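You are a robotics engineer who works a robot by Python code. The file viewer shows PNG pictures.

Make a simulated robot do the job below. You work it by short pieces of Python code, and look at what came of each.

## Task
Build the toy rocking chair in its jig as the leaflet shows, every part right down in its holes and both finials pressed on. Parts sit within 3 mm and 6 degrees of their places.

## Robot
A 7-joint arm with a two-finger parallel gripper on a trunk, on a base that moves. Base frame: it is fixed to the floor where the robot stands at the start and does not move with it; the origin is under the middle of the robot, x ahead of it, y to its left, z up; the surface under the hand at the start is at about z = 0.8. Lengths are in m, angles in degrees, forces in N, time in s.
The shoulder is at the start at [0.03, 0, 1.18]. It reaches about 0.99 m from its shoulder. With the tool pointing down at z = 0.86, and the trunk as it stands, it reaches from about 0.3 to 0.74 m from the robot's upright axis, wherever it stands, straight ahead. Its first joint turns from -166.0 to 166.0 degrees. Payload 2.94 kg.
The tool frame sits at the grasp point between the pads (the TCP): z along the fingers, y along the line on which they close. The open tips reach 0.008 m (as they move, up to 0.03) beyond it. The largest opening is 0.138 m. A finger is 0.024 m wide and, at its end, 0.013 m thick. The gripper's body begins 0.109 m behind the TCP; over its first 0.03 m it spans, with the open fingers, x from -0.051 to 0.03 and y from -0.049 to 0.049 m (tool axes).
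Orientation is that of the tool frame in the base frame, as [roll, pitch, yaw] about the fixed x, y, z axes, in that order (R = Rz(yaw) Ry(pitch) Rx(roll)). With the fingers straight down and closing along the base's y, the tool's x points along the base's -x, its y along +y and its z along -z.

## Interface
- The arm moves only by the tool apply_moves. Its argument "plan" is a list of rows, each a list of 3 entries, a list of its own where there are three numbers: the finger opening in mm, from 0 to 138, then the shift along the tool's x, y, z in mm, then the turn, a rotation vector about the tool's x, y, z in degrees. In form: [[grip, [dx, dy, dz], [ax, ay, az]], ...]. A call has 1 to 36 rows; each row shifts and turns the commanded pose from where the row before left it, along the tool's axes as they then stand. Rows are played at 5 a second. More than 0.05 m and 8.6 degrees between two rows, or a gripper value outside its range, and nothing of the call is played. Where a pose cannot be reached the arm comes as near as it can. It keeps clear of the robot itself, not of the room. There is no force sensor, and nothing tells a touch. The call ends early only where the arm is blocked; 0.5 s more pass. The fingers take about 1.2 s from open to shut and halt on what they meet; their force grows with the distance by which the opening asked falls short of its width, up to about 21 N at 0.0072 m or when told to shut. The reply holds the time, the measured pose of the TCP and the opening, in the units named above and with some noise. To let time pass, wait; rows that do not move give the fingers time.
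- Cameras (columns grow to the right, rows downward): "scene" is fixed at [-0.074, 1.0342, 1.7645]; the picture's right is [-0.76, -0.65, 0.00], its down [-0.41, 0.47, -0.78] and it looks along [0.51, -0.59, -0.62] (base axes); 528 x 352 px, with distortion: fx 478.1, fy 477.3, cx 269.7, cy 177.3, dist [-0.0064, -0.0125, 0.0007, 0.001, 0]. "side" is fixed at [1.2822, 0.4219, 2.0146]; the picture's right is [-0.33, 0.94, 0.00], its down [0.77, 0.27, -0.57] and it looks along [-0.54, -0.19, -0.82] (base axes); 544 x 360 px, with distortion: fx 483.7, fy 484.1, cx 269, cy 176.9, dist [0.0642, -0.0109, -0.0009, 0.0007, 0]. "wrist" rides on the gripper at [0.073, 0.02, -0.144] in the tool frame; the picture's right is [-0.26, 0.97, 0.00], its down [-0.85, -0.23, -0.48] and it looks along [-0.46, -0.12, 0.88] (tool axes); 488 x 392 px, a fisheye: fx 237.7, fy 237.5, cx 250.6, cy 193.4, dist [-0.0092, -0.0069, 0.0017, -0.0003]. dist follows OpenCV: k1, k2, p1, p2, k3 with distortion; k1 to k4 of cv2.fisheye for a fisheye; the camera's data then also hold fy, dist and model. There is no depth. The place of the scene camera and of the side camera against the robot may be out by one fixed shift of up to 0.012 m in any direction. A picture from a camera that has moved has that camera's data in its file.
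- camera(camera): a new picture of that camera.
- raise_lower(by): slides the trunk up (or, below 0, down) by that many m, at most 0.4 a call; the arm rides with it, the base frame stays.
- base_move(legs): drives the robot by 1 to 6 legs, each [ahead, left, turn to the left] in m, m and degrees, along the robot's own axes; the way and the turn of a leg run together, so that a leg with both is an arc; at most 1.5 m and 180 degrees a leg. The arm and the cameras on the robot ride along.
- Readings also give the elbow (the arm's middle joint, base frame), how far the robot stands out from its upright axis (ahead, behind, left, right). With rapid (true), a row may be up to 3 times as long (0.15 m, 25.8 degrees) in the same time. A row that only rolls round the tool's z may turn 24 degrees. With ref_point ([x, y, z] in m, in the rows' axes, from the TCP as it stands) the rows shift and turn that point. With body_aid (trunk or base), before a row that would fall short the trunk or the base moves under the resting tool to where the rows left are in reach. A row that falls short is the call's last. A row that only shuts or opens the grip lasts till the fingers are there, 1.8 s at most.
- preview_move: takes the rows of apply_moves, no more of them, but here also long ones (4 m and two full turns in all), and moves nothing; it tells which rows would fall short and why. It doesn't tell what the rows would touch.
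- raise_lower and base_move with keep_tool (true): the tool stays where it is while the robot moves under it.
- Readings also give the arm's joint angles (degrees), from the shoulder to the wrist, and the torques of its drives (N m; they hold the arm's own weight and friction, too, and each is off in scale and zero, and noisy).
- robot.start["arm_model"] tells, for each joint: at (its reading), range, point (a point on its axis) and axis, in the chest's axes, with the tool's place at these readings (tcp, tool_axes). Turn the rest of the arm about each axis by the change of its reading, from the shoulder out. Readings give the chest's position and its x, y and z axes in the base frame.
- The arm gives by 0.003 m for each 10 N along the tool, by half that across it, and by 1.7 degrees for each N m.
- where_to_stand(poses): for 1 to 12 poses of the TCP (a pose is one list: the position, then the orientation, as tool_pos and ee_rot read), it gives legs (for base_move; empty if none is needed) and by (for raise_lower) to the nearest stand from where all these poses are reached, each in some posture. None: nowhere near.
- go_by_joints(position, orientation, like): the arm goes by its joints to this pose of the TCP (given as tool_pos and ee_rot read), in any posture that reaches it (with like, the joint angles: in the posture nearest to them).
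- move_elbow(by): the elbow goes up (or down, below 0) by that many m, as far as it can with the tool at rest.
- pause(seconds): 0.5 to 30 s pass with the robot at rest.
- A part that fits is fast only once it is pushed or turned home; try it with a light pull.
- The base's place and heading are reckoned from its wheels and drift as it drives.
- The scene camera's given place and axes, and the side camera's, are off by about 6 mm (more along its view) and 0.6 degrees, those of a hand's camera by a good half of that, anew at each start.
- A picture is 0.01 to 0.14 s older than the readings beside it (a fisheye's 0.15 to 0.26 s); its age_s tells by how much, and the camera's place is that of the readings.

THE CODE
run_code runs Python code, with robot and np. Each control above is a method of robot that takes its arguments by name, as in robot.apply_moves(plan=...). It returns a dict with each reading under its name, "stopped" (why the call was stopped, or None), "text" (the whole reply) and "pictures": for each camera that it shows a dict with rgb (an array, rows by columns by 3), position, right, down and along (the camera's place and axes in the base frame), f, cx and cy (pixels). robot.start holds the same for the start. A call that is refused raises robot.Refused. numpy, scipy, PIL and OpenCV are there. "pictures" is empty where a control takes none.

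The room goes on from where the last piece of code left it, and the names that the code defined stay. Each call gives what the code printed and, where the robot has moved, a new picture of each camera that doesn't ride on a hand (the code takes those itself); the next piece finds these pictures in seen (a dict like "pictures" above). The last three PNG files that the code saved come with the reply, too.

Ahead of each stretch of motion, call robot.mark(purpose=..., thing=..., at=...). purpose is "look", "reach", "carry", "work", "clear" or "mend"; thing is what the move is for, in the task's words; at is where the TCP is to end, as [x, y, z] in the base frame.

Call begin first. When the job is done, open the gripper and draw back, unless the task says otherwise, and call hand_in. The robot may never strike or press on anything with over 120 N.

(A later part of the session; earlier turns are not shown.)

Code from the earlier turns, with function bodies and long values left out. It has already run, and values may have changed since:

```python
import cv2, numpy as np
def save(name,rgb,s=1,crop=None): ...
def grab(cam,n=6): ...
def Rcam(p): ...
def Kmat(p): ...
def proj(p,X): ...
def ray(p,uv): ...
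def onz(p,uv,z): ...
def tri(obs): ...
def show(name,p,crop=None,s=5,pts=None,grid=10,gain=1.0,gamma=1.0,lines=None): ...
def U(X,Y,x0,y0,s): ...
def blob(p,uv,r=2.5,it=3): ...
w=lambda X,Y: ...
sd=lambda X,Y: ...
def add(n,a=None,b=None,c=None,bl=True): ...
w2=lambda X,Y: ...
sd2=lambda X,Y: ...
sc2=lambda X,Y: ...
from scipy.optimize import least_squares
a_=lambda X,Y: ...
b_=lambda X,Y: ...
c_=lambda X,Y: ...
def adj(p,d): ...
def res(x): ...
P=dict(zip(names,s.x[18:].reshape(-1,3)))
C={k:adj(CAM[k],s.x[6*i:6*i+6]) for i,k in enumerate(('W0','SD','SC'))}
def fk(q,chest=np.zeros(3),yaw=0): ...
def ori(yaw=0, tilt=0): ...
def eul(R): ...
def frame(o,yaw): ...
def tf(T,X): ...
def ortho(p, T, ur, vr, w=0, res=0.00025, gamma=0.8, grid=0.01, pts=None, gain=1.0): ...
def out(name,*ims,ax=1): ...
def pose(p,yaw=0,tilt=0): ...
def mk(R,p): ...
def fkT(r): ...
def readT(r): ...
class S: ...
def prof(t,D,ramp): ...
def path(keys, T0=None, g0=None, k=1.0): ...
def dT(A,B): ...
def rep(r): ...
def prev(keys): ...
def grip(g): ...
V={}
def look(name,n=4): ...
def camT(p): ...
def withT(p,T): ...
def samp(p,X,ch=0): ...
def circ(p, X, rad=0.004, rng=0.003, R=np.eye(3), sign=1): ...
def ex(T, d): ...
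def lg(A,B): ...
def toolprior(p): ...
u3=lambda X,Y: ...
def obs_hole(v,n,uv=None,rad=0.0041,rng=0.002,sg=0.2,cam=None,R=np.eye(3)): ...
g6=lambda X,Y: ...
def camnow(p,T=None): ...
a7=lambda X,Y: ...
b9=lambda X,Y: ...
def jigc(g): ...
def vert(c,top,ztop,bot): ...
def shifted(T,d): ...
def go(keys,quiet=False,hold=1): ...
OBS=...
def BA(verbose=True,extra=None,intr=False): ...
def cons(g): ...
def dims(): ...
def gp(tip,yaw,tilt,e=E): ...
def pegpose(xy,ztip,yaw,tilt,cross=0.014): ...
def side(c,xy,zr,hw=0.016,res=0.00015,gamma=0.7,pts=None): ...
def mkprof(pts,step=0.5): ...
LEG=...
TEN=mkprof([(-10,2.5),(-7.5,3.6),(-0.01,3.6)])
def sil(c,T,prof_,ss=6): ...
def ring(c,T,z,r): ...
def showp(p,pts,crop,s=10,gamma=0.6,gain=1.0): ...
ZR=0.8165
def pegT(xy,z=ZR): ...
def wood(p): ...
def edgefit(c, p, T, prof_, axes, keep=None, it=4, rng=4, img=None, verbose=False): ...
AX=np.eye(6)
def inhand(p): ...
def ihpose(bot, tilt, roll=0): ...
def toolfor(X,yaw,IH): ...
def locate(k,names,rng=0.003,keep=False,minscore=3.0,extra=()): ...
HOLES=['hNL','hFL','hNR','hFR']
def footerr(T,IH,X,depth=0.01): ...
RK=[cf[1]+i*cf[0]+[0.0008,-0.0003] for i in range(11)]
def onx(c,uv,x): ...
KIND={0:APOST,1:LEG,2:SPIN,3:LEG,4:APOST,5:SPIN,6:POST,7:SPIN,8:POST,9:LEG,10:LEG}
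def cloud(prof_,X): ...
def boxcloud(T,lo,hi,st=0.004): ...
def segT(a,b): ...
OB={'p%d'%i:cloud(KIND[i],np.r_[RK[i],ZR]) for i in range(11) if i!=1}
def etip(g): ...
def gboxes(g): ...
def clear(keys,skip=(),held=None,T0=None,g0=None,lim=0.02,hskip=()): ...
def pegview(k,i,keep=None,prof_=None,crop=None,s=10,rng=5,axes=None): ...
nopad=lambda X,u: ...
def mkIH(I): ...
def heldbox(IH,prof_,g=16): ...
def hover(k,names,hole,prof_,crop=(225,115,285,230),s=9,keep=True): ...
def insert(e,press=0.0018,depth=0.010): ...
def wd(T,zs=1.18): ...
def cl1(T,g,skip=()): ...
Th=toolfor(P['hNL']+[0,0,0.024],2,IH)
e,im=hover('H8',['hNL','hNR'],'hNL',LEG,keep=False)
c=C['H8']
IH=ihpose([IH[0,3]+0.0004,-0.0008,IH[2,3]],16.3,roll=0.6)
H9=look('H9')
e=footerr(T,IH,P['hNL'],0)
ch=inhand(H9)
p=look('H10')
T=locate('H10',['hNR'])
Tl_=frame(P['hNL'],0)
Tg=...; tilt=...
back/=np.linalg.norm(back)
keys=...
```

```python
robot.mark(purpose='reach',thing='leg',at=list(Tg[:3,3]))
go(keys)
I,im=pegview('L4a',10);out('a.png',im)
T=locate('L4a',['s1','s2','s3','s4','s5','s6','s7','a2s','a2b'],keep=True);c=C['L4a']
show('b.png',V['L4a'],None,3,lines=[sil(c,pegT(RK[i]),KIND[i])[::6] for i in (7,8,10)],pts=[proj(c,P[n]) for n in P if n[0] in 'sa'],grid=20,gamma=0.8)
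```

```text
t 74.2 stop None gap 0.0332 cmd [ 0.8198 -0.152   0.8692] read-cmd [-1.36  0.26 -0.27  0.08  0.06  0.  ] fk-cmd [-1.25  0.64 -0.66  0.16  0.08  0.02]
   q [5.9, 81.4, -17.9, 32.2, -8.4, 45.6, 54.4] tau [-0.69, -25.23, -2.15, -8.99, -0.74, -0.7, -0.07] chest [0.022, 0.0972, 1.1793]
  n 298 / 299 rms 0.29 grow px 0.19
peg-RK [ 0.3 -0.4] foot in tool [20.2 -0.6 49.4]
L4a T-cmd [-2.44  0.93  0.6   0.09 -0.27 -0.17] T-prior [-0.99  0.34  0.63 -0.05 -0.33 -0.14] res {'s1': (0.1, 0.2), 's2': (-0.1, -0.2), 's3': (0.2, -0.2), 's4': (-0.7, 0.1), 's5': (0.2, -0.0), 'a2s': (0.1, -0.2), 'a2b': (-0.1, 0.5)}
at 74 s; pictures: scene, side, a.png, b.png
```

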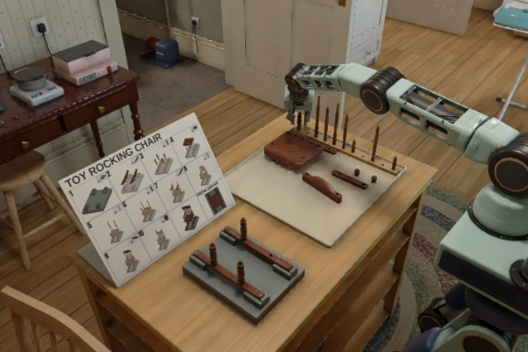

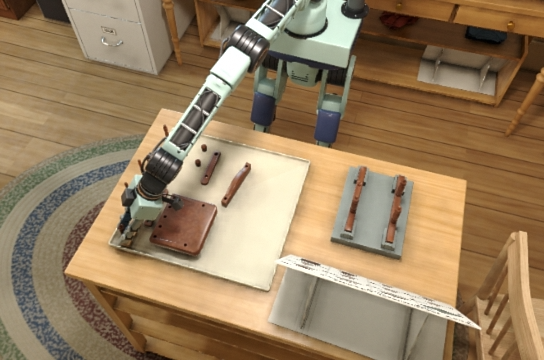

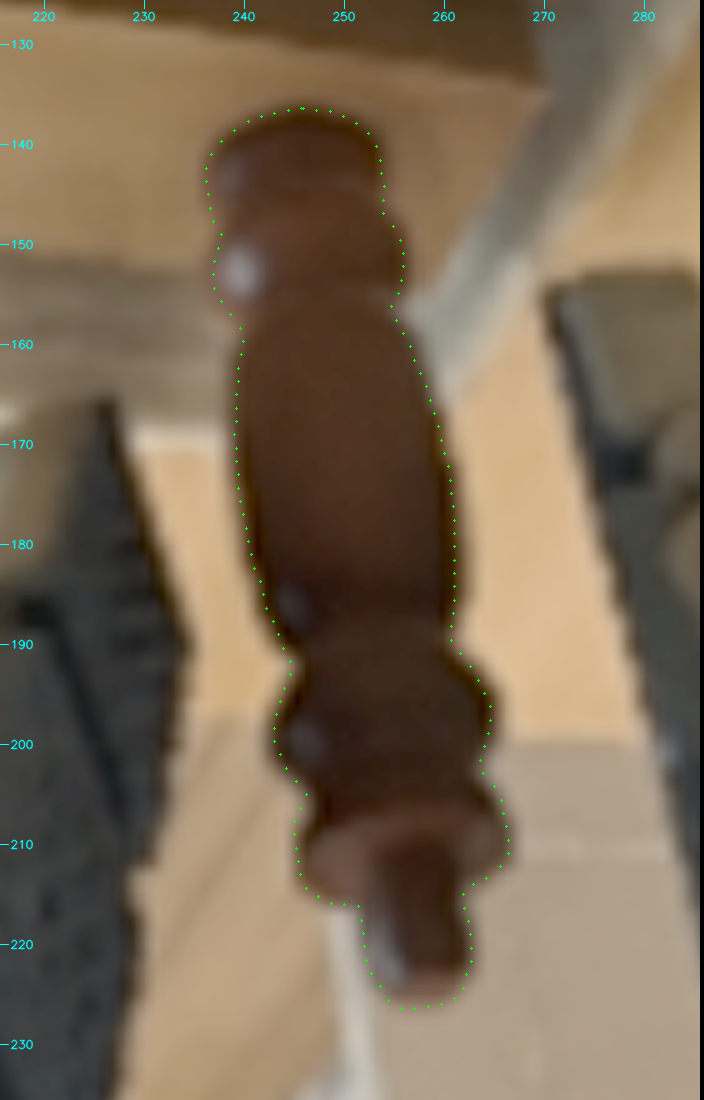

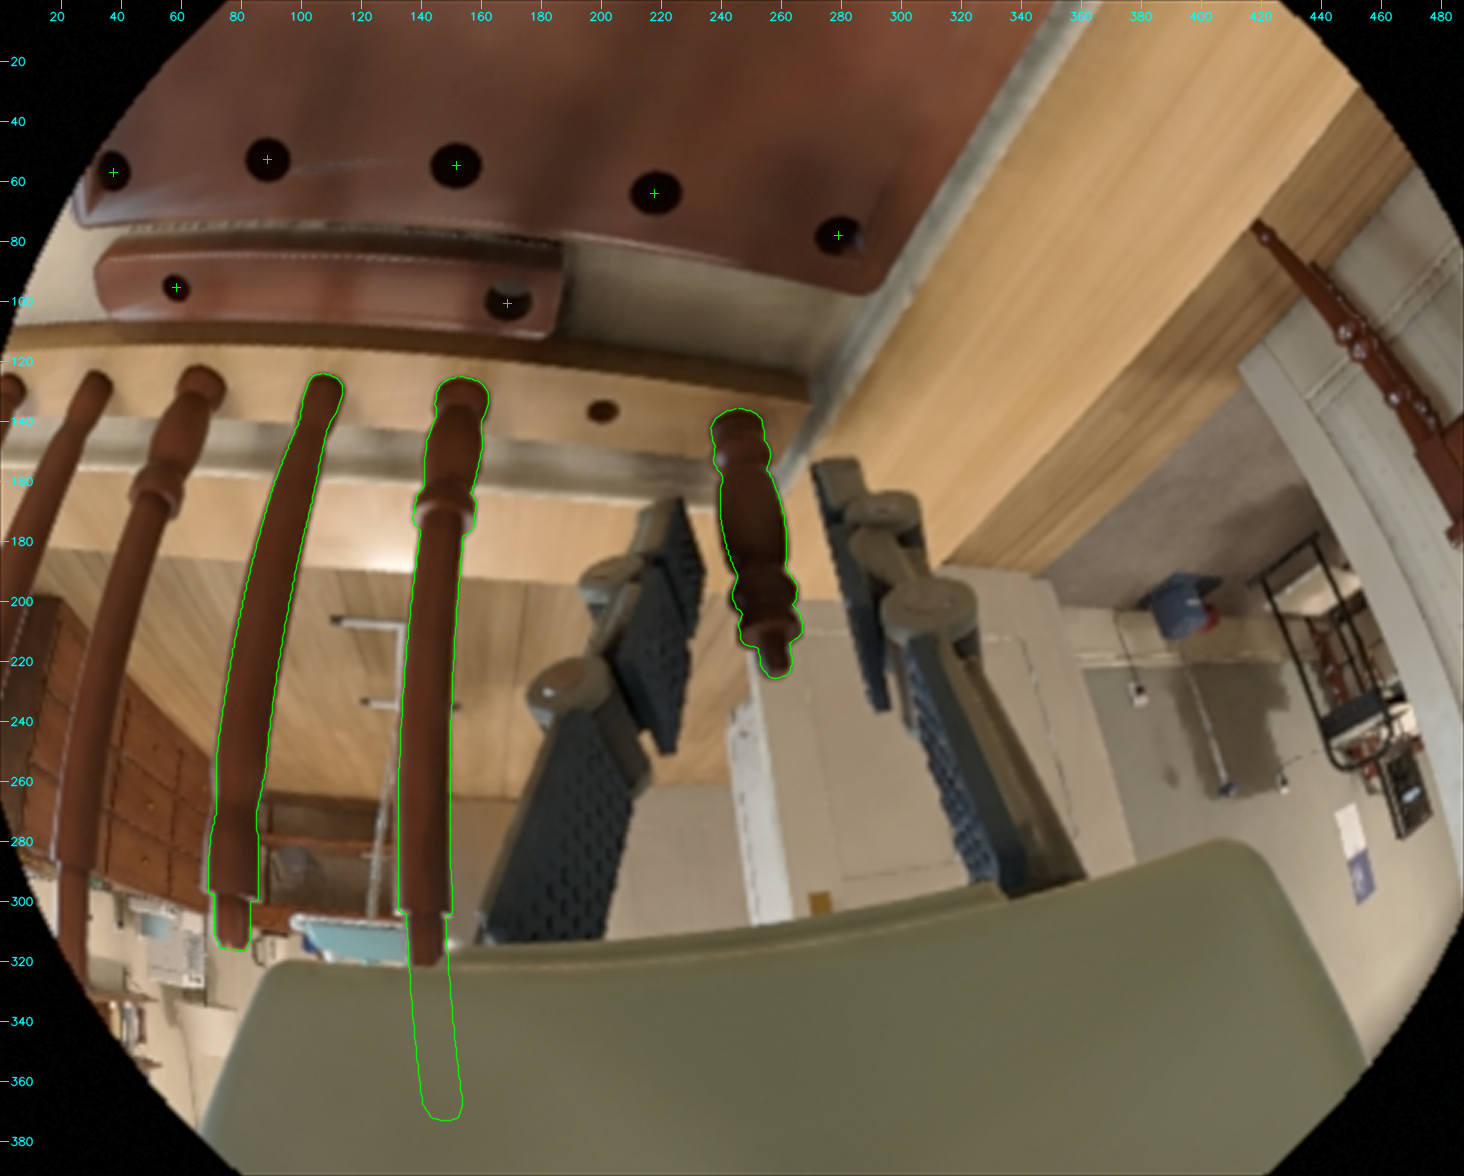

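```python
grip(0)
I,im=pegview('L4b',10,keep=nopad,rng=3);IH=mkIH(I);OB.pop('p10')
Th=toolfor(P['hNR']+[0,0,0.022],2,IH)
keys=[dict(T=shifted(S.cmd,[0,0,0.03]),v=0.1,ramp=0.4),dict(T=shifted(S.cmd,back*0.07+[0,0,0.085]),v=0.18,ov=0.35),dict(T=shifted(Th,[0,0,0.03]),ov=0.5),dict(T=Th,v=0.07,ov=0.4)]
b=clear(keys,held=heldbox(IH,LEG),hskip=('table',));out('a.png',im)
```

```text
t 75.0 stop None gap 0.0168 cmd [ 0.8198 -0.152   0.8692] read-cmd [-1.26  0.16 -0.17 -0.    0.    0.  ] fk-cmd [-1.42  0.54 -1.16  0.16  0.08  0.03]
   q [5.9, 81.4, -17.9, 32.3, -8.4, 45.5, 54.4] tau [-0.75, -24.85, -1.95, -8.89, -0.67, -0.7, -0.13] chest [0.022, 0.0972, 1.1793]
  n 127 / 132 rms 0.27 grow px 0.43
peg-RK [ 1.3 -1.3] foot in tool [19.2 -0.4 50. ]
23 rows; clear mm (row, box): {'p8': (14.7, 0, 1), 'rockR': (6.0, 22, 21)} every row is in reach
at 75 s; pictures: scene, side, a.png
```

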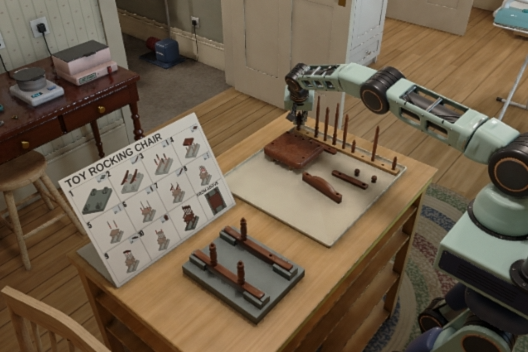

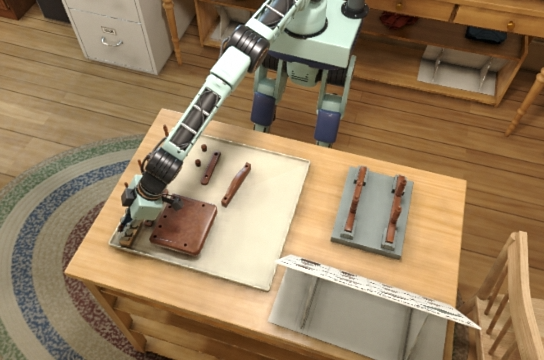

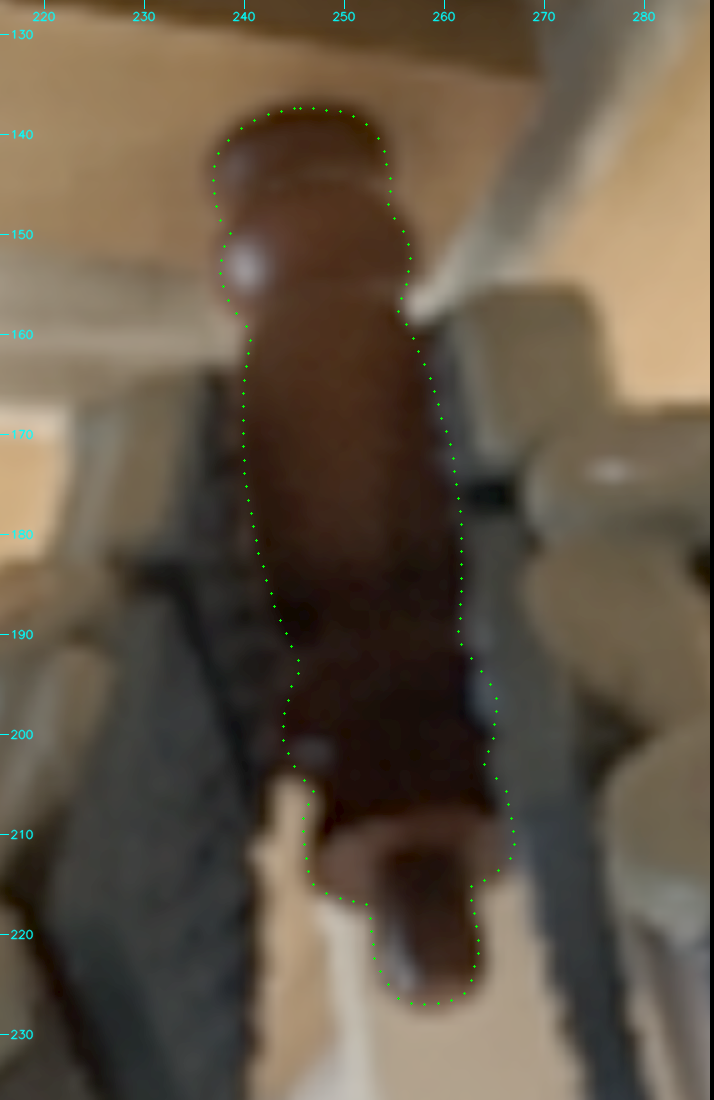

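```python
robot.mark(purpose='carry',thing='leg',at=list(Th[:3,3]-[0,0,0.022]))
go(keys)
P['k9']=np.r_[RK[9],ZR];obs_hole('L4a','k9',rng=0.003)
for k in ('SC',):
    q=grab('scene',6);u0=proj(C[k],P['k9']);print(blob(q,u0,2)-u0)
OBS.append(('L3','s5',circ(C['L3'],P['s5'])[1],0.2));OBS.append(('L3','a2b',circ(C['L3'],P['a2b'],0.0063)[1],0.4))
def cons(g):
    r=list(jigc(g))
    z=[g(k)[2] for k in ('hNL','hFL','hNR','hFR')]
    r+=[(z[0]-z[2])/0.0002,(z[1]-z[3])/0.0002,(z[0]-z[1])/0.0004,(np.linalg.norm(g('hNL')-g('hFL'))-0.09)/0.0001,(np.linalg.norm(g('hNR')-g('hFR'))-0.09)/0.0001]
    zs=np.array([g(k)[2] for k in ('s1','s2','s3','s4','s5','s6','s7')]);r+=list((zs-zs.mean())/0.0001)
    r+=[(g('rail1')[2]-g('rail2')[2])/0.0002,(g('k9')[2]-ZR)/0.002,(g('a2b')[2]-g('a2s')[2])/0.0001,(g('a1s')[2]-g('a2s')[2])/0.0003,(g('a1s')[2]-g('a1b')[2])/0.0001]
    r+=list((np.diff([g('s%d'%i) for i in range(1,6)],2,axis=0)/0.0001).ravel())
    r+=[(np.linalg.norm(g('s1')-g('s5'))-0.128)/0.0001,(np.linalg.norm(g('s6')-g('s7'))-0.128)/0.0001]
    return np.array(r)
BA(5,extra=cons);dims()
p=look('H11');T=locate('H11',['hNR']);c=C['H11']
show('b.png',p,None,3,lines=[sil(c,frame(P[k],0),LEG)[::6] for k in ('hFL','hFR','hNL')],pts=[proj(c,P[n]) for n in P if n[0] in 'hj'],grid=20,gamma=0.8)
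I,im=None,showp(p,[sil(inhand(p),IH,np.r_[TEN,LEG])[::8],ring(c,frame(P['hNR'],0),0,0.0041)],(220,110,285,235),9);out('a.png',im)
```

```text
t 79.9 stop None gap 0.0168 cmd [0.4589 0.4016 0.9317] read-cmd [-0.28  0.42  0.41  0.16  0.4   0.01] fk-cmd [-2.03 -0.39  0.29  0.12  0.29 -0.06]
   q [-80.6, 38.4, -37.5, 123.1, -27.0, 4.4, 78.3] tau [-0.03, -13.8, -3.42, -5.71, -0.16, -0.16, -0.08] chest [0.0209, 0.0974, 1.1794]
[0.299  0.1464]
cost 87.6 prior 36.0 nobs 394 he [ 0.54 -0.72 -0.34  0.26 -0.2  -0.3 ] +- [0.36 0.34 0.99 0.08 0.07 0.07] in [ 0. -0.  0.  0.] [0. 0. 0. 0.]
SD [-2.39 -4.7  -5.17  0.01 -0.27 -0.1 ] SC [ -0.53 -10.3   -4.35  -0.08   0.     0.37] e {'W0': np.float64(6.5), 'W2': np.float64(28.4)}
L1 dev [-0.34  0.56 -0.59 -0.03  0.09  0.05] T-cmd [-0.32  0.41 -0.3   0.09  0.04  0.17]
H1 dev [ 0.    0.4   0.21 -0.03  0.01 -0.01] T-cmd [ 0.01  0.13 -0.36  0.   -0.1   0.12]
H5 dev [-0.08  0.3   0.57  0.03  0.03  0.  ] T-cmd [-1.33 -0.16 -0.52  0.16 -0.07  0.16]
L3 dev [ 0.08 -1.05  1.06  0.04 -0.01  0.03] T-cmd [-0.86 -1.43  0.38  0.18  0.05 -0.06]
L4a dev [-0.29  0.3  -0.09  0.03 -0.07 -0.14] T-cmd [-1.75  0.89 -0.12  0.17 -0.01 -0.17]
  off W0 rB2 [-0.55  0.4 ]
  off W1 rB2 [-0.83  0.36]
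  off L3 a2b [0.85 0.88]
dims 90.01 110.87 111.02 90.44 89.35 128.2 95.96 87.44 128.0 189.17 248.72
H11 T-cmd [-0.29 -0.63  1.2   0.17  0.28 -0.06] T-prior [-0.16 -1.34 -0.05 -0.02  0.   -0.  ] res {'hNR': (-0.0, 0.0)}
at 80 s; pictures: scene, side, b.png, a.png
```

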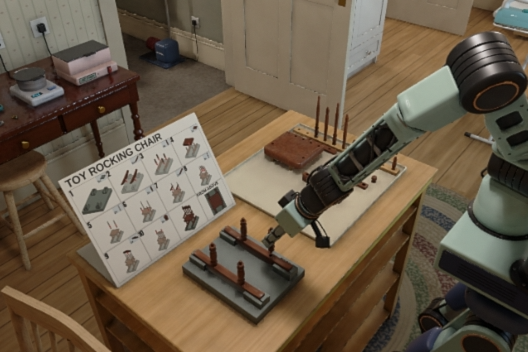

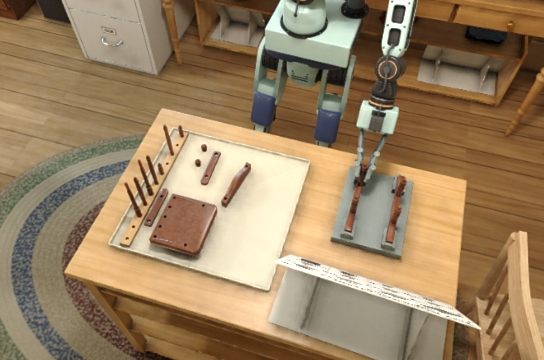

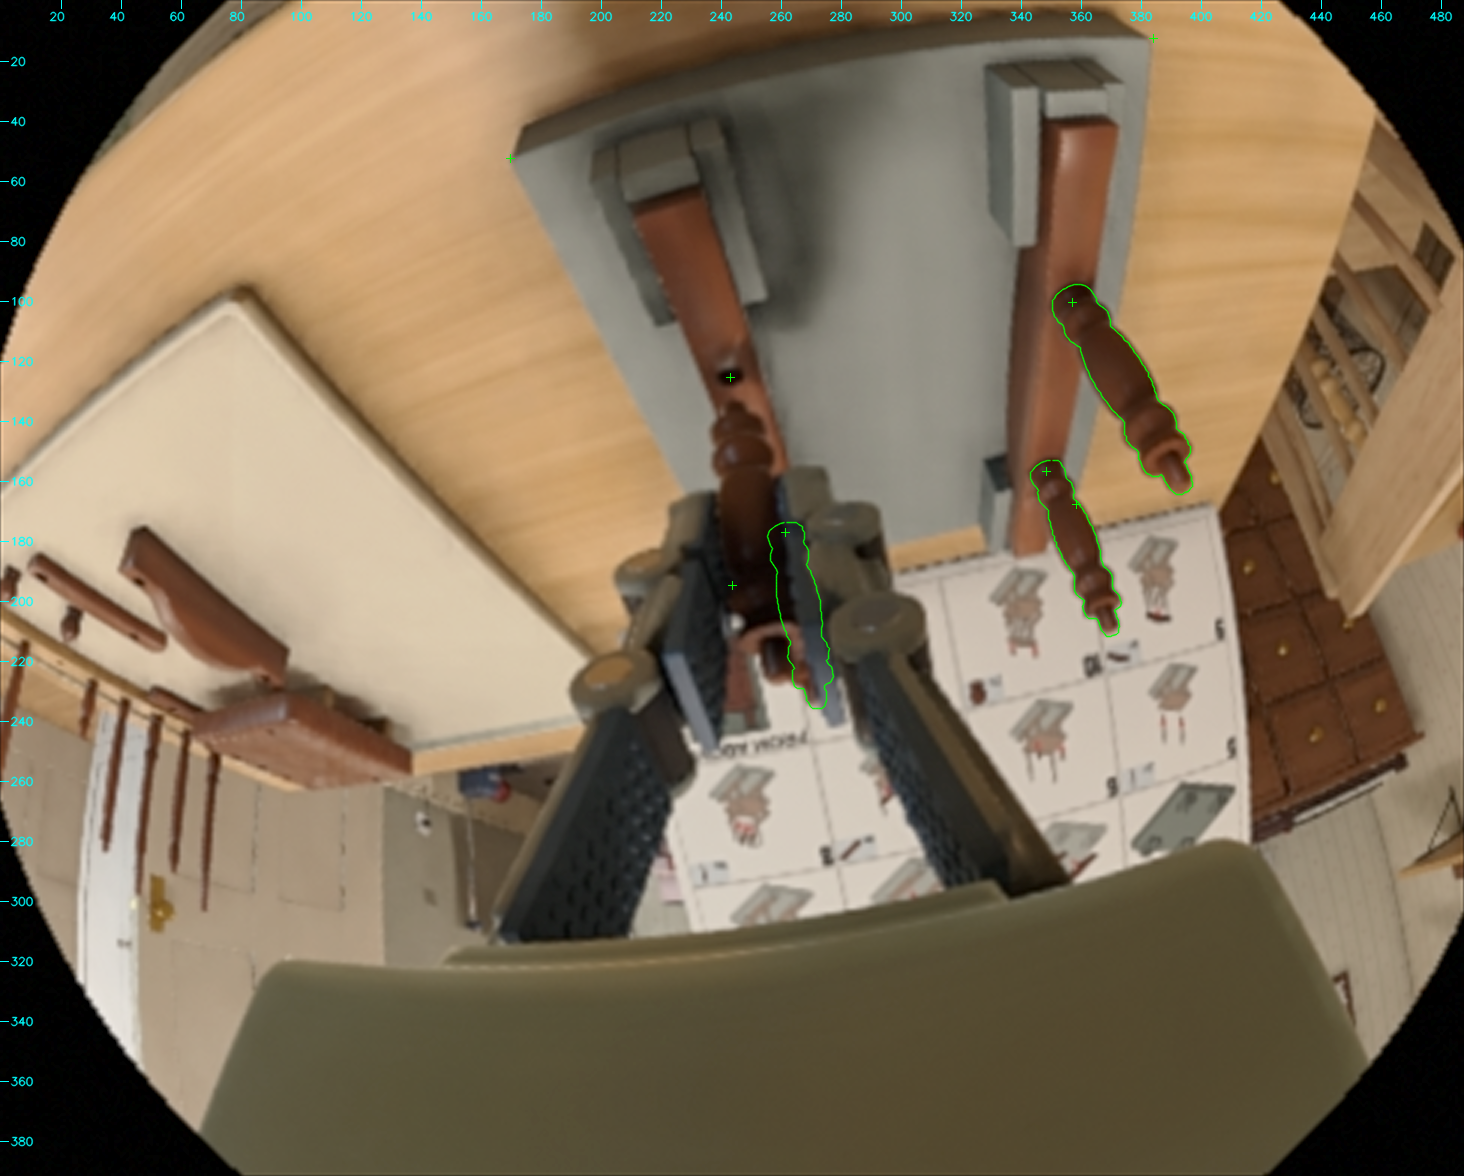

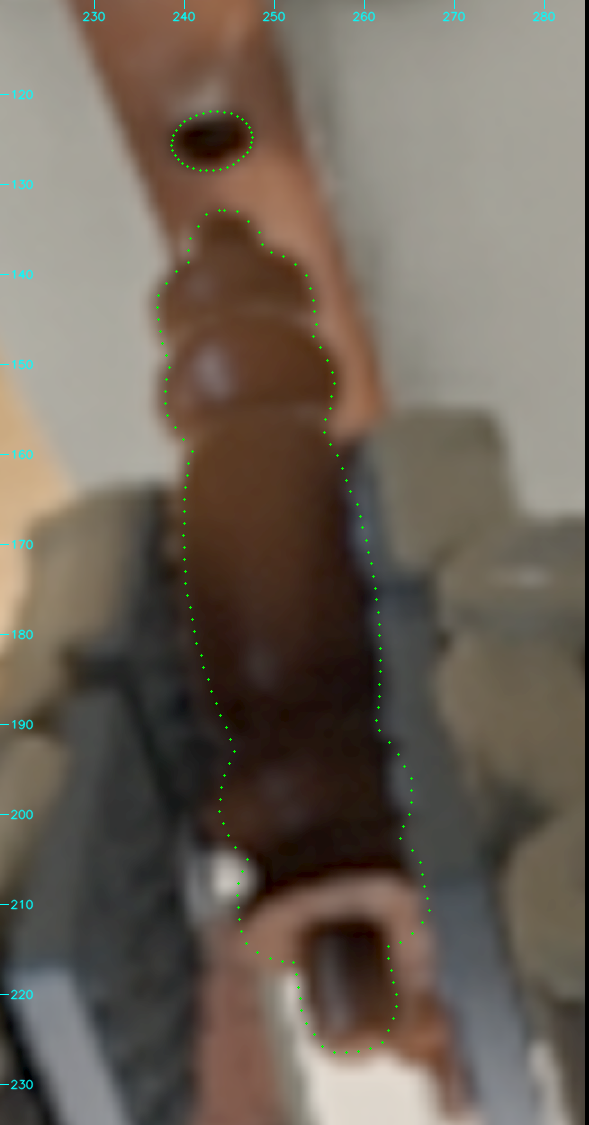

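```python
T=locate('H11',['hNR'],extra=[('j_nr',u3(511,158)),('j_nl',u3(1151,38))]);e=footerr(T,IH,P['hNR'])
insert(e)
p=look('H12');T=toolprior(p);e=footerr(T,IH,P['hNR'],0);ch=inhand(p)
out('a.png',showp(p,[sil(ch,IH,LEG)[::8]],(225,120,285,235),9),show(None,grab('scene',3),(230,190,310,275),11,gamma=0.7))
```

```text
H11 T-cmd [-0.5  -0.72  1.86  0.23  0.36 -0.07] T-prior [-0.37 -1.43  0.61  0.05  0.09 -0.01] res {'j_nr': (-0.1, 0.1), 'j_nl': (0.1, 0.1), 'hNR': (-0.0, -0.2)}
  tip-hole mm [-0.85 -0.41 13.72] lean [ 0.36 -0.23]
t 81.6 stop None gap 0.0168 cmd [0.4597 0.402  0.9062] read-cmd [-0.03  0.31  5.14  0.26 -0.2  -0.14] fk-cmd [-0.06  0.17  6.01  0.32 -0.21 -0.15]
   q [-81.3, 42.6, -38.2, 122.7, -25.6, 1.1, 79.4] tau [-1.95, -9.85, 0.08, -2.78, 0.06, -0.15, -0.04] chest [0.0216, 0.097, 1.1798]
  tip-hole mm [1.5  0.73 2.71] lean [-0.27 -0.27]
at 82 s; pictures: scene, side, a.png
```

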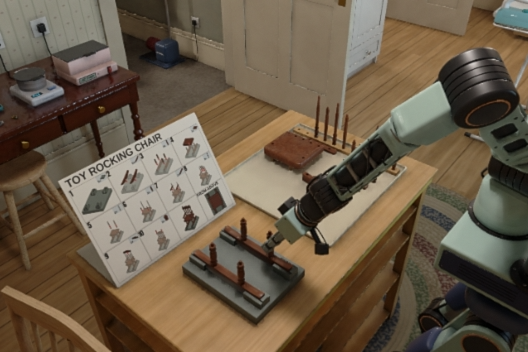

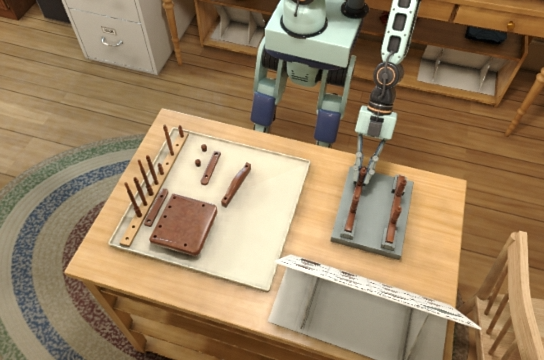

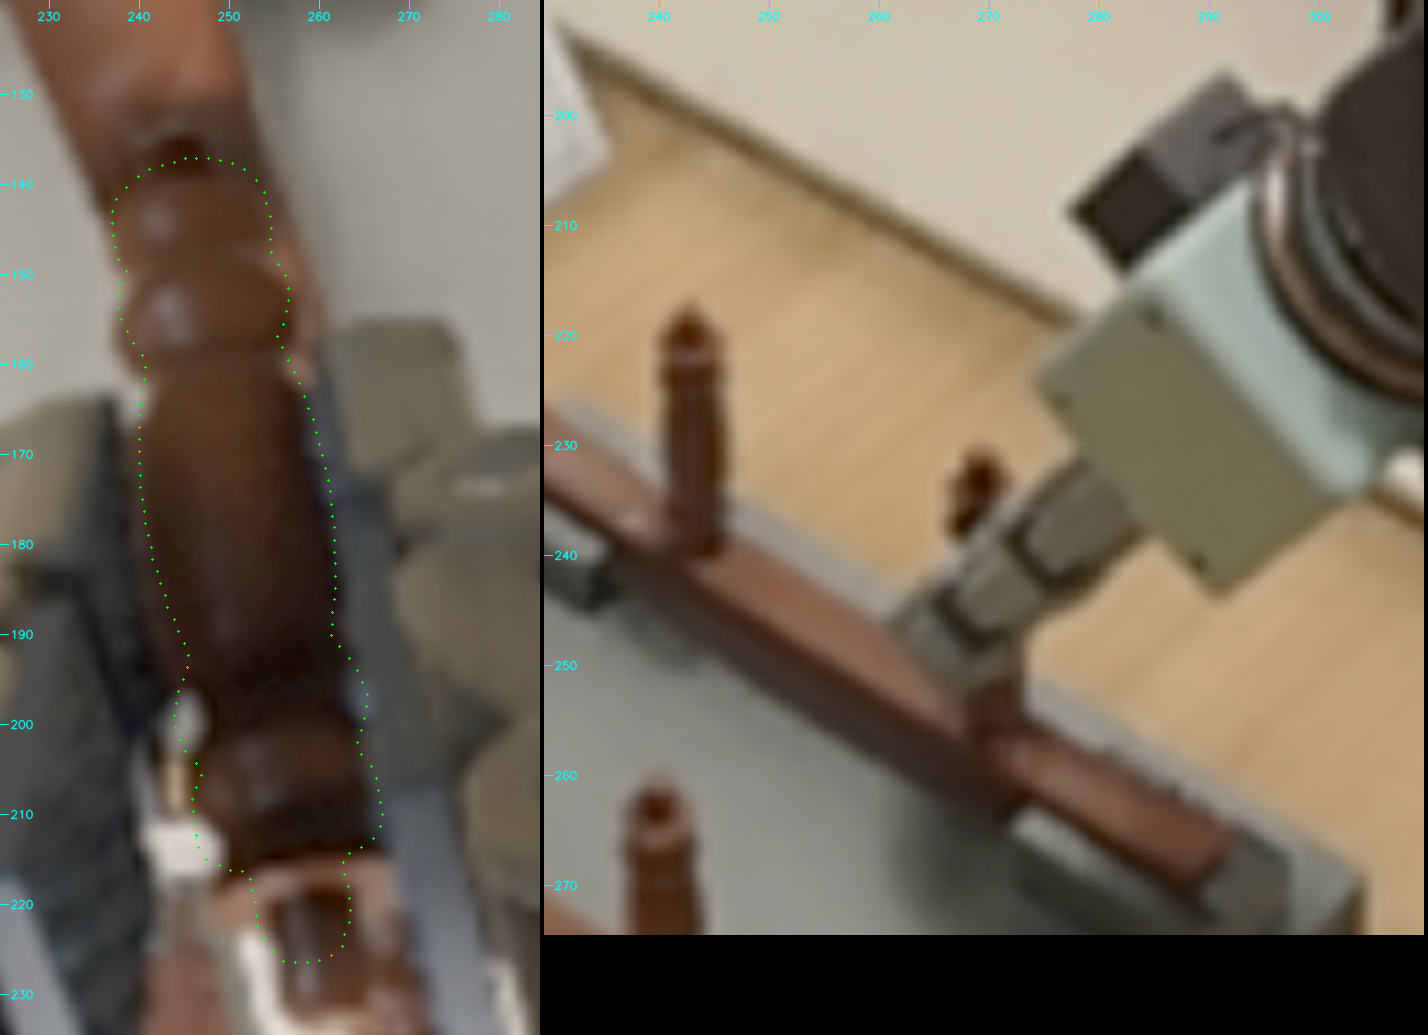

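```python
def locate2(k,pegs,pts=(),sg0=0.0015):
    # hand pose from standing pegs' outlines (name, profile, frame, keep) and from points
    p=V[k];T0=toolprior(p);T=T0.copy();sg=np.r_[[sg0]*3,[np.radians(0.15)]*3]
    from scipy.spatial import cKDTree
    for it in range(3):
        c=withT(p,T@S.H);Xs=[];Us=[];Ns=[]
        for pr,Tp,keep in pegs:
            Tf,pt=edgefit(c,p,Tp,pr,AX[[0,1,3,4]],keep=keep,it=3,rng=3)
            for z in (0.15,0.85):
                q=[0,0,pr[-1,0]*z];Xs.append(tf(Tp,q));Us.append(proj(c,tf(Tf,q)))
        for n,u in pts: Xs.append(P[n]);Us.append(u)
        Xs=np.array(Xs);Us=np.array(Us)
        f=lambda x:np.r_[((proj(withT(p,ex(T0,x)@S.H),Xs)-Us)/0.3).ravel(),x/sg]
        s=least_squares(f,np.zeros(6),loss='soft_l1',f_scale=1.5,x_scale=0.001);T=ex(T0,s.x)
    p['T']=T;C[k]=withT(p,T@S.H);print(k,'T-cmd',np.round(dT(T,p['cmd']),2),'T-prior',np.round(dT(T,T0),2),'res',np.round(proj(C[k],Xs)-Us,1).tolist());return T
c=camnow(V['H12'])
out('a.png',show(None,V['H12'],(150,0,410,120),6,pts=[proj(c,P[n]) for n in P if n[0] in 'hj'],gamma=0.7))
T=locate2('H12',[(LEG,frame(P[k],0),None) for k in ('hNL','hFL')])
T11=locate2('H11',[(LEG,frame(P[k],0),None) for k in ('hNL','hFL')],[('j_nr',u3(511,158)),('j_nl',u3(1151,38)),('hNR',circ(C['H11'],P['hNR'])[1])]);footerr(T11,IH,P['hNR'])
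q=grab('scene',6);q2=grab('side',6)
out('b.png',showp(q,[sil(C['SC'],frame(P[k],0),LEG)[::4] for k in HOLES],(230,210,285,290),12),showp(q2,[sil(C['SD'],frame(P[k],0),LEG)[::4] for k in HOLES],(340,150,410,230),12))
out('c.png',showp(V['H12'],[ring(C['H12'],frame(P['hNR'],0),0,0.0041),sil(C['H12'],frame(P['hNR'],0),LEG)[::8]],(225,120,285,240),9,gamma=0.5))
```

```text
H12 T-cmd [ 0.76  0.07  7.73  0.3  -0.31 -0.16] T-prior [ 0.41  0.04  1.47  0.03 -0.04 -0.  ] res [[-0.0, -0.1], [0.0, 0.0], [0.1, 0.3], [-0.1, -0.1]]
H11 T-cmd [-0.83 -0.8   1.95  0.26  0.17 -0.05] T-prior [-0.69 -1.52  0.71  0.08 -0.1   0.01] res [[-0.2, -0.1], [-0.1, -0.2], [0.1, 0.2], [0.2, 0.3], [-0.1, 0.1], [0.2, 0.1], [-0.0, -0.3]]
  tip-hole mm [-0.97 -0.46 13.85] lean [ 0.17 -0.26]
at 82 s; pictures: a.png, b.png, c.png
```

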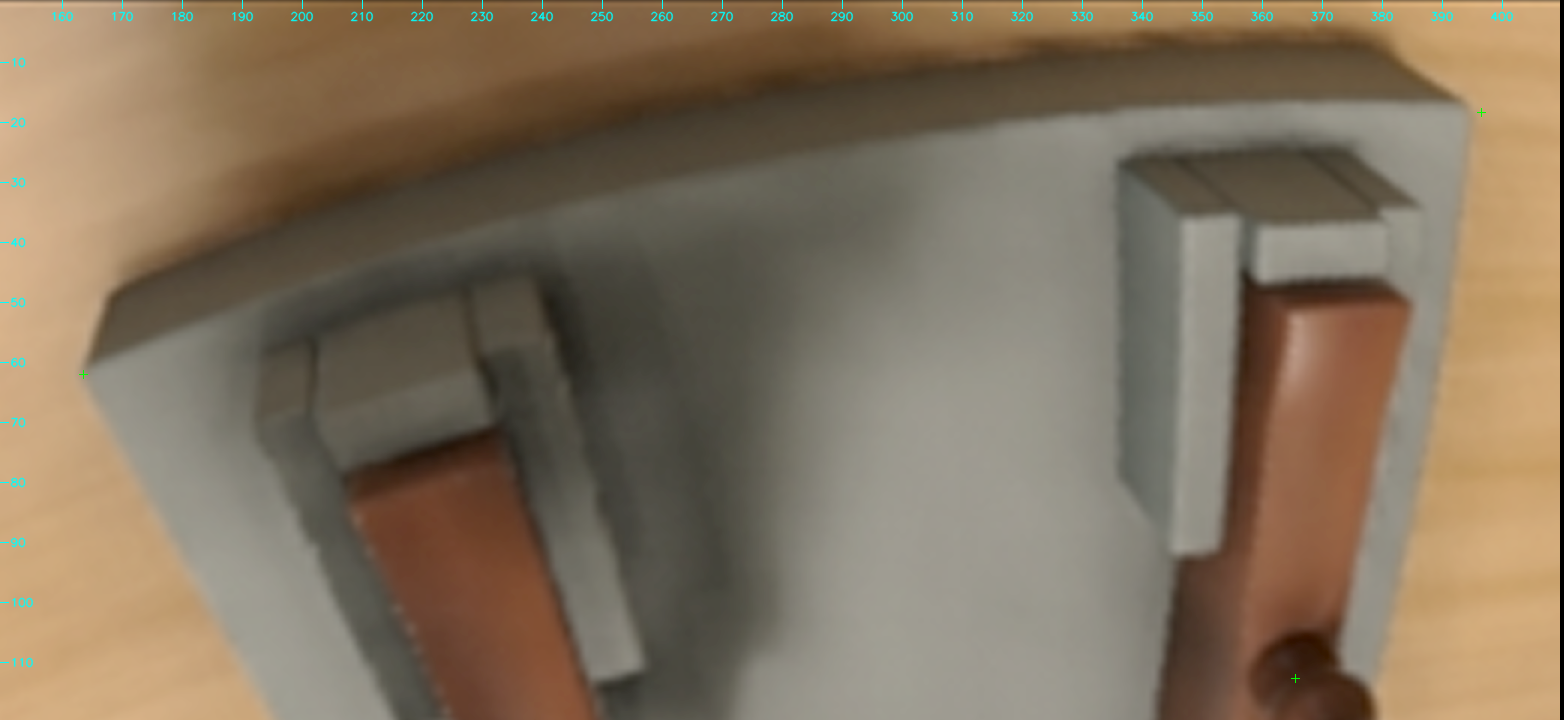

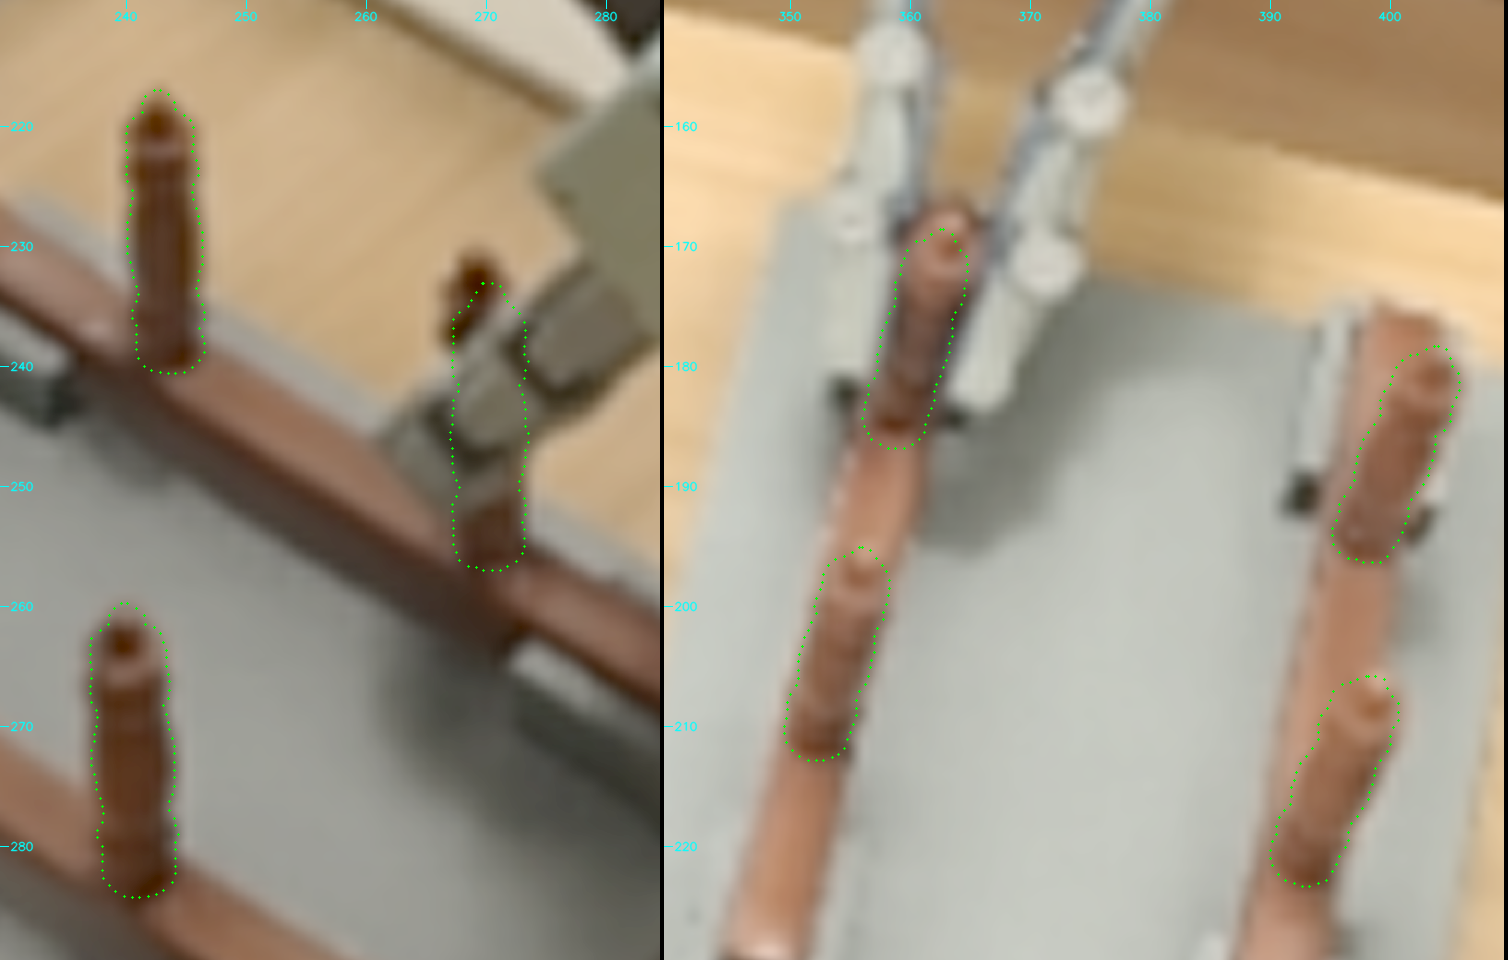

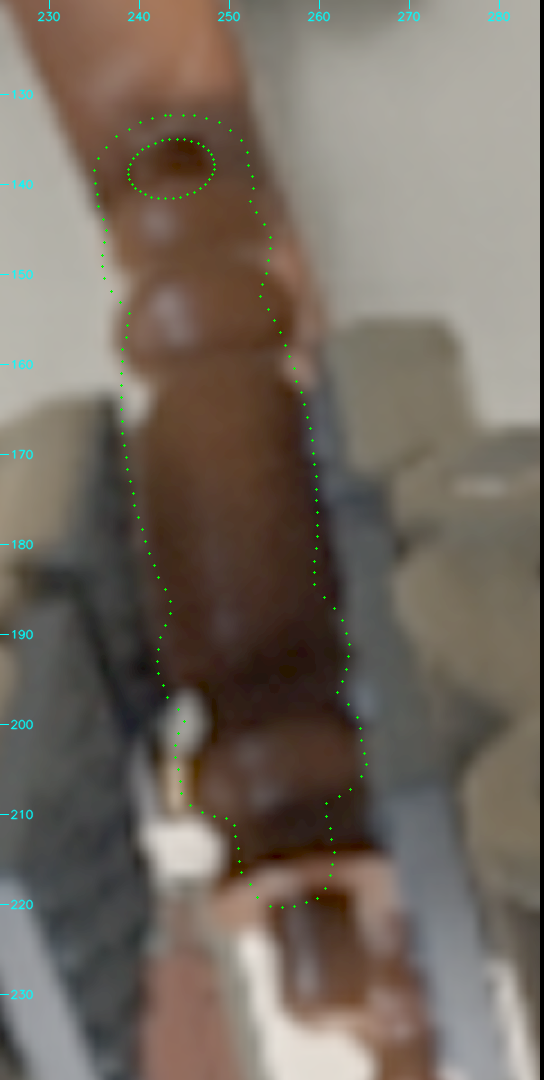

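```python
off=[blob(q,proj(C['SC'],P[k]+[0,0,0.069]),1.8)-proj(C['SC'],P[k]+[0,0,0.069]) for k in ('hFR','hNL','hFL')];print(off)
usc=blob(q,[269.2,232.5],1.8)-np.mean(off,0)
c=C['H12']
def fres(x):
    T=ex(frame(P['hNR'],0),np.r_[x,0])
    return np.r_[(proj(c,tf(T,[0,0,0.075]))-[260.4,231.2])/0.5,(proj(c,tf(T,[-0.0073,0,0.065]))-[258.0,214.6])/[1.5,0.5],(proj(c,tf(T,[-0.0073,0,0]))-[245.5,139.3])/[1.5,0.6],(proj(c,tf(T,[0,0,0.011]))[0]-247.6)/0.4,(proj(C['SC'],tf(T,[0,0,0.069]))-usc)/0.25]
s=least_squares(fres,np.zeros(5),x_scale=0.001);print(s.x*[1000,1000,1000,57.3,57.3],s.fun)
Tleg=ex(frame(P['hNR'],0),np.r_[s.x,0]);print('tip',(tf(Tleg,[0,0,-0.01])-P['hNR'])*1000,'in hand',np.linalg.inv(V['H12']['T'])@Tleg)
out('c.png',showp(V['H12'],[sil(c,Tleg,np.r_[TEN,LEG])[::8],ring(c,Tleg,0.065,0.0073)],(225,120,285,240),9,gamma=0.5))
```

```text
[array([-0.2192,  0.8087]), array([-0.4651,  0.6926]), array([-0.283 ,  0.6801])]
[-1.3553  1.187   8.9517  0.3613  2.5971] [ 0.2804  0.6471 -0.9333 -0.754  -0.9138 -0.1133  0.2927 -0.122  -0.3643]
tip [-1.8084  1.2501 -1.0379] in hand [[-0.8206 -0.028  -0.5708  0.0195]
 [-0.0322  0.9995 -0.0026  0.0002]
 [ 0.5705  0.0162 -0.8211  0.0442]
 [ 0.      0.      0.      1.    ]]
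at 82 s; pictures: c.png
```

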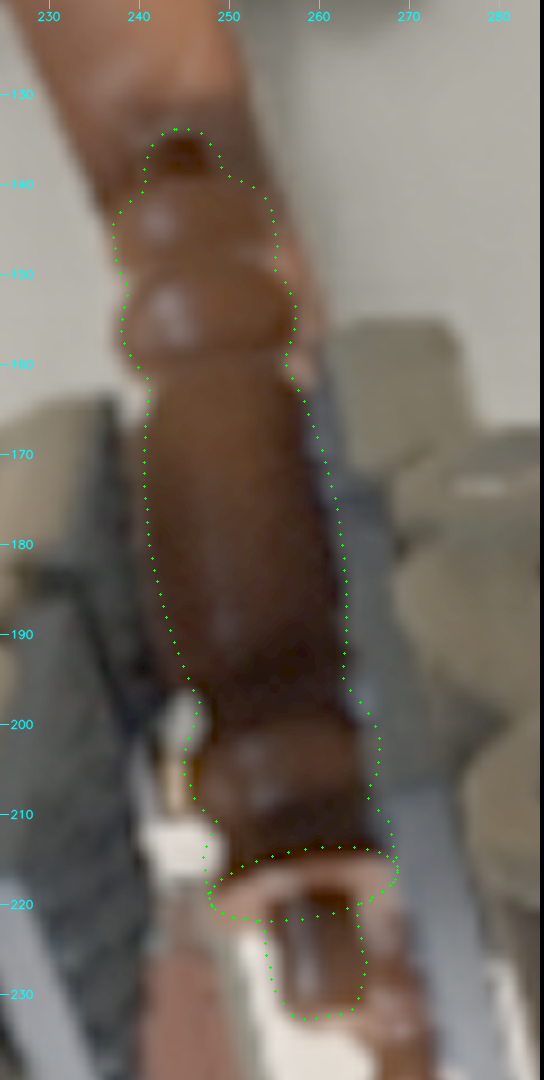

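```python
I=np.linalg.inv(V['H12']['T'])@Tleg
IH=ihpose([I[0,3],-0.0001,I[2,3]],34.8)
# free-running offset of the hand in this posture
offs=np.array([-0.0004,0.0,0.002])
Th=shifted(toolfor(P['hNR']+[0,0,0.0135],2,IH),-offs);print(dT(Th,S.cmd))
robot.mark(purpose='mend',thing='leg',at=list(Th[:3,3]))
keys=[dict(T=shifted(S.cmd,[0,0,0.0085]),v=0.03,ramp=0.3),dict(T=Th,v=0.02,w=8,ramp=0.3,ov=0.15)]
prev(keys);go(keys)
p=look('H13');T=locate2('H13',[(LEG,frame(P[k],0),None) for k in ('hNL','hFL')]);e=footerr(T,IH,P['hNR']);c=C['H13']
q=grab('scene',6);Tleg=T@IH
print('scene tip',blob(q,proj(C['SC'],tf(Tleg,[0,0,0.069])),1.8)-np.mean(off,0)-proj(C['SC'],tf(Tleg,[0,0,0.069])))
out('a.png',showp(p,[sil(c,Tleg,np.r_[TEN,LEG])[::8],ring(c,Tleg,0.065,0.0073),ring(c,frame(P['hNR'],0),0,0.0041)],(225,120,285,240),9,gamma=0.5),show(None,p,(228,122,262,160),22,gamma=0.6))
```

```text
[ 0.3561 -0.6489  9.9095  0.1014 -2.9038  0.    ]
6 rows every row is in reach
t 83.1 stop None gap 0.0168 cmd [0.4601 0.4013 0.9161] read-cmd [-0.89  0.86  0.63 -0.09  0.3  -0.06] fk-cmd [-0.51  0.68  0.86 -0.12  0.29 -0.01]
   q [-86.3, 44.4, -42.8, 124.0, -24.3, -0.7, 80.4] tau [-0.74, -13.55, -4.22, -4.71, -0.03, -0.32, -0.07] chest [0.0219, 0.0984, 1.1798]
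H13 T-cmd [-1.02  0.79  1.04 -0.04  0.37 -0.05] T-prior [-0.7   0.08 -0.25  0.02  0.06  0.03] res [[-0.0, -0.2], [-0.0, 0.2], [0.1, 0.0], [-0.1, -0.1]]
  tip-hole mm [-0.98  0.74  2.48] lean [0.37 0.04]
scene tip [-0.3782 -1.0289]
at 83 s; pictures: scene, side, a.png
```

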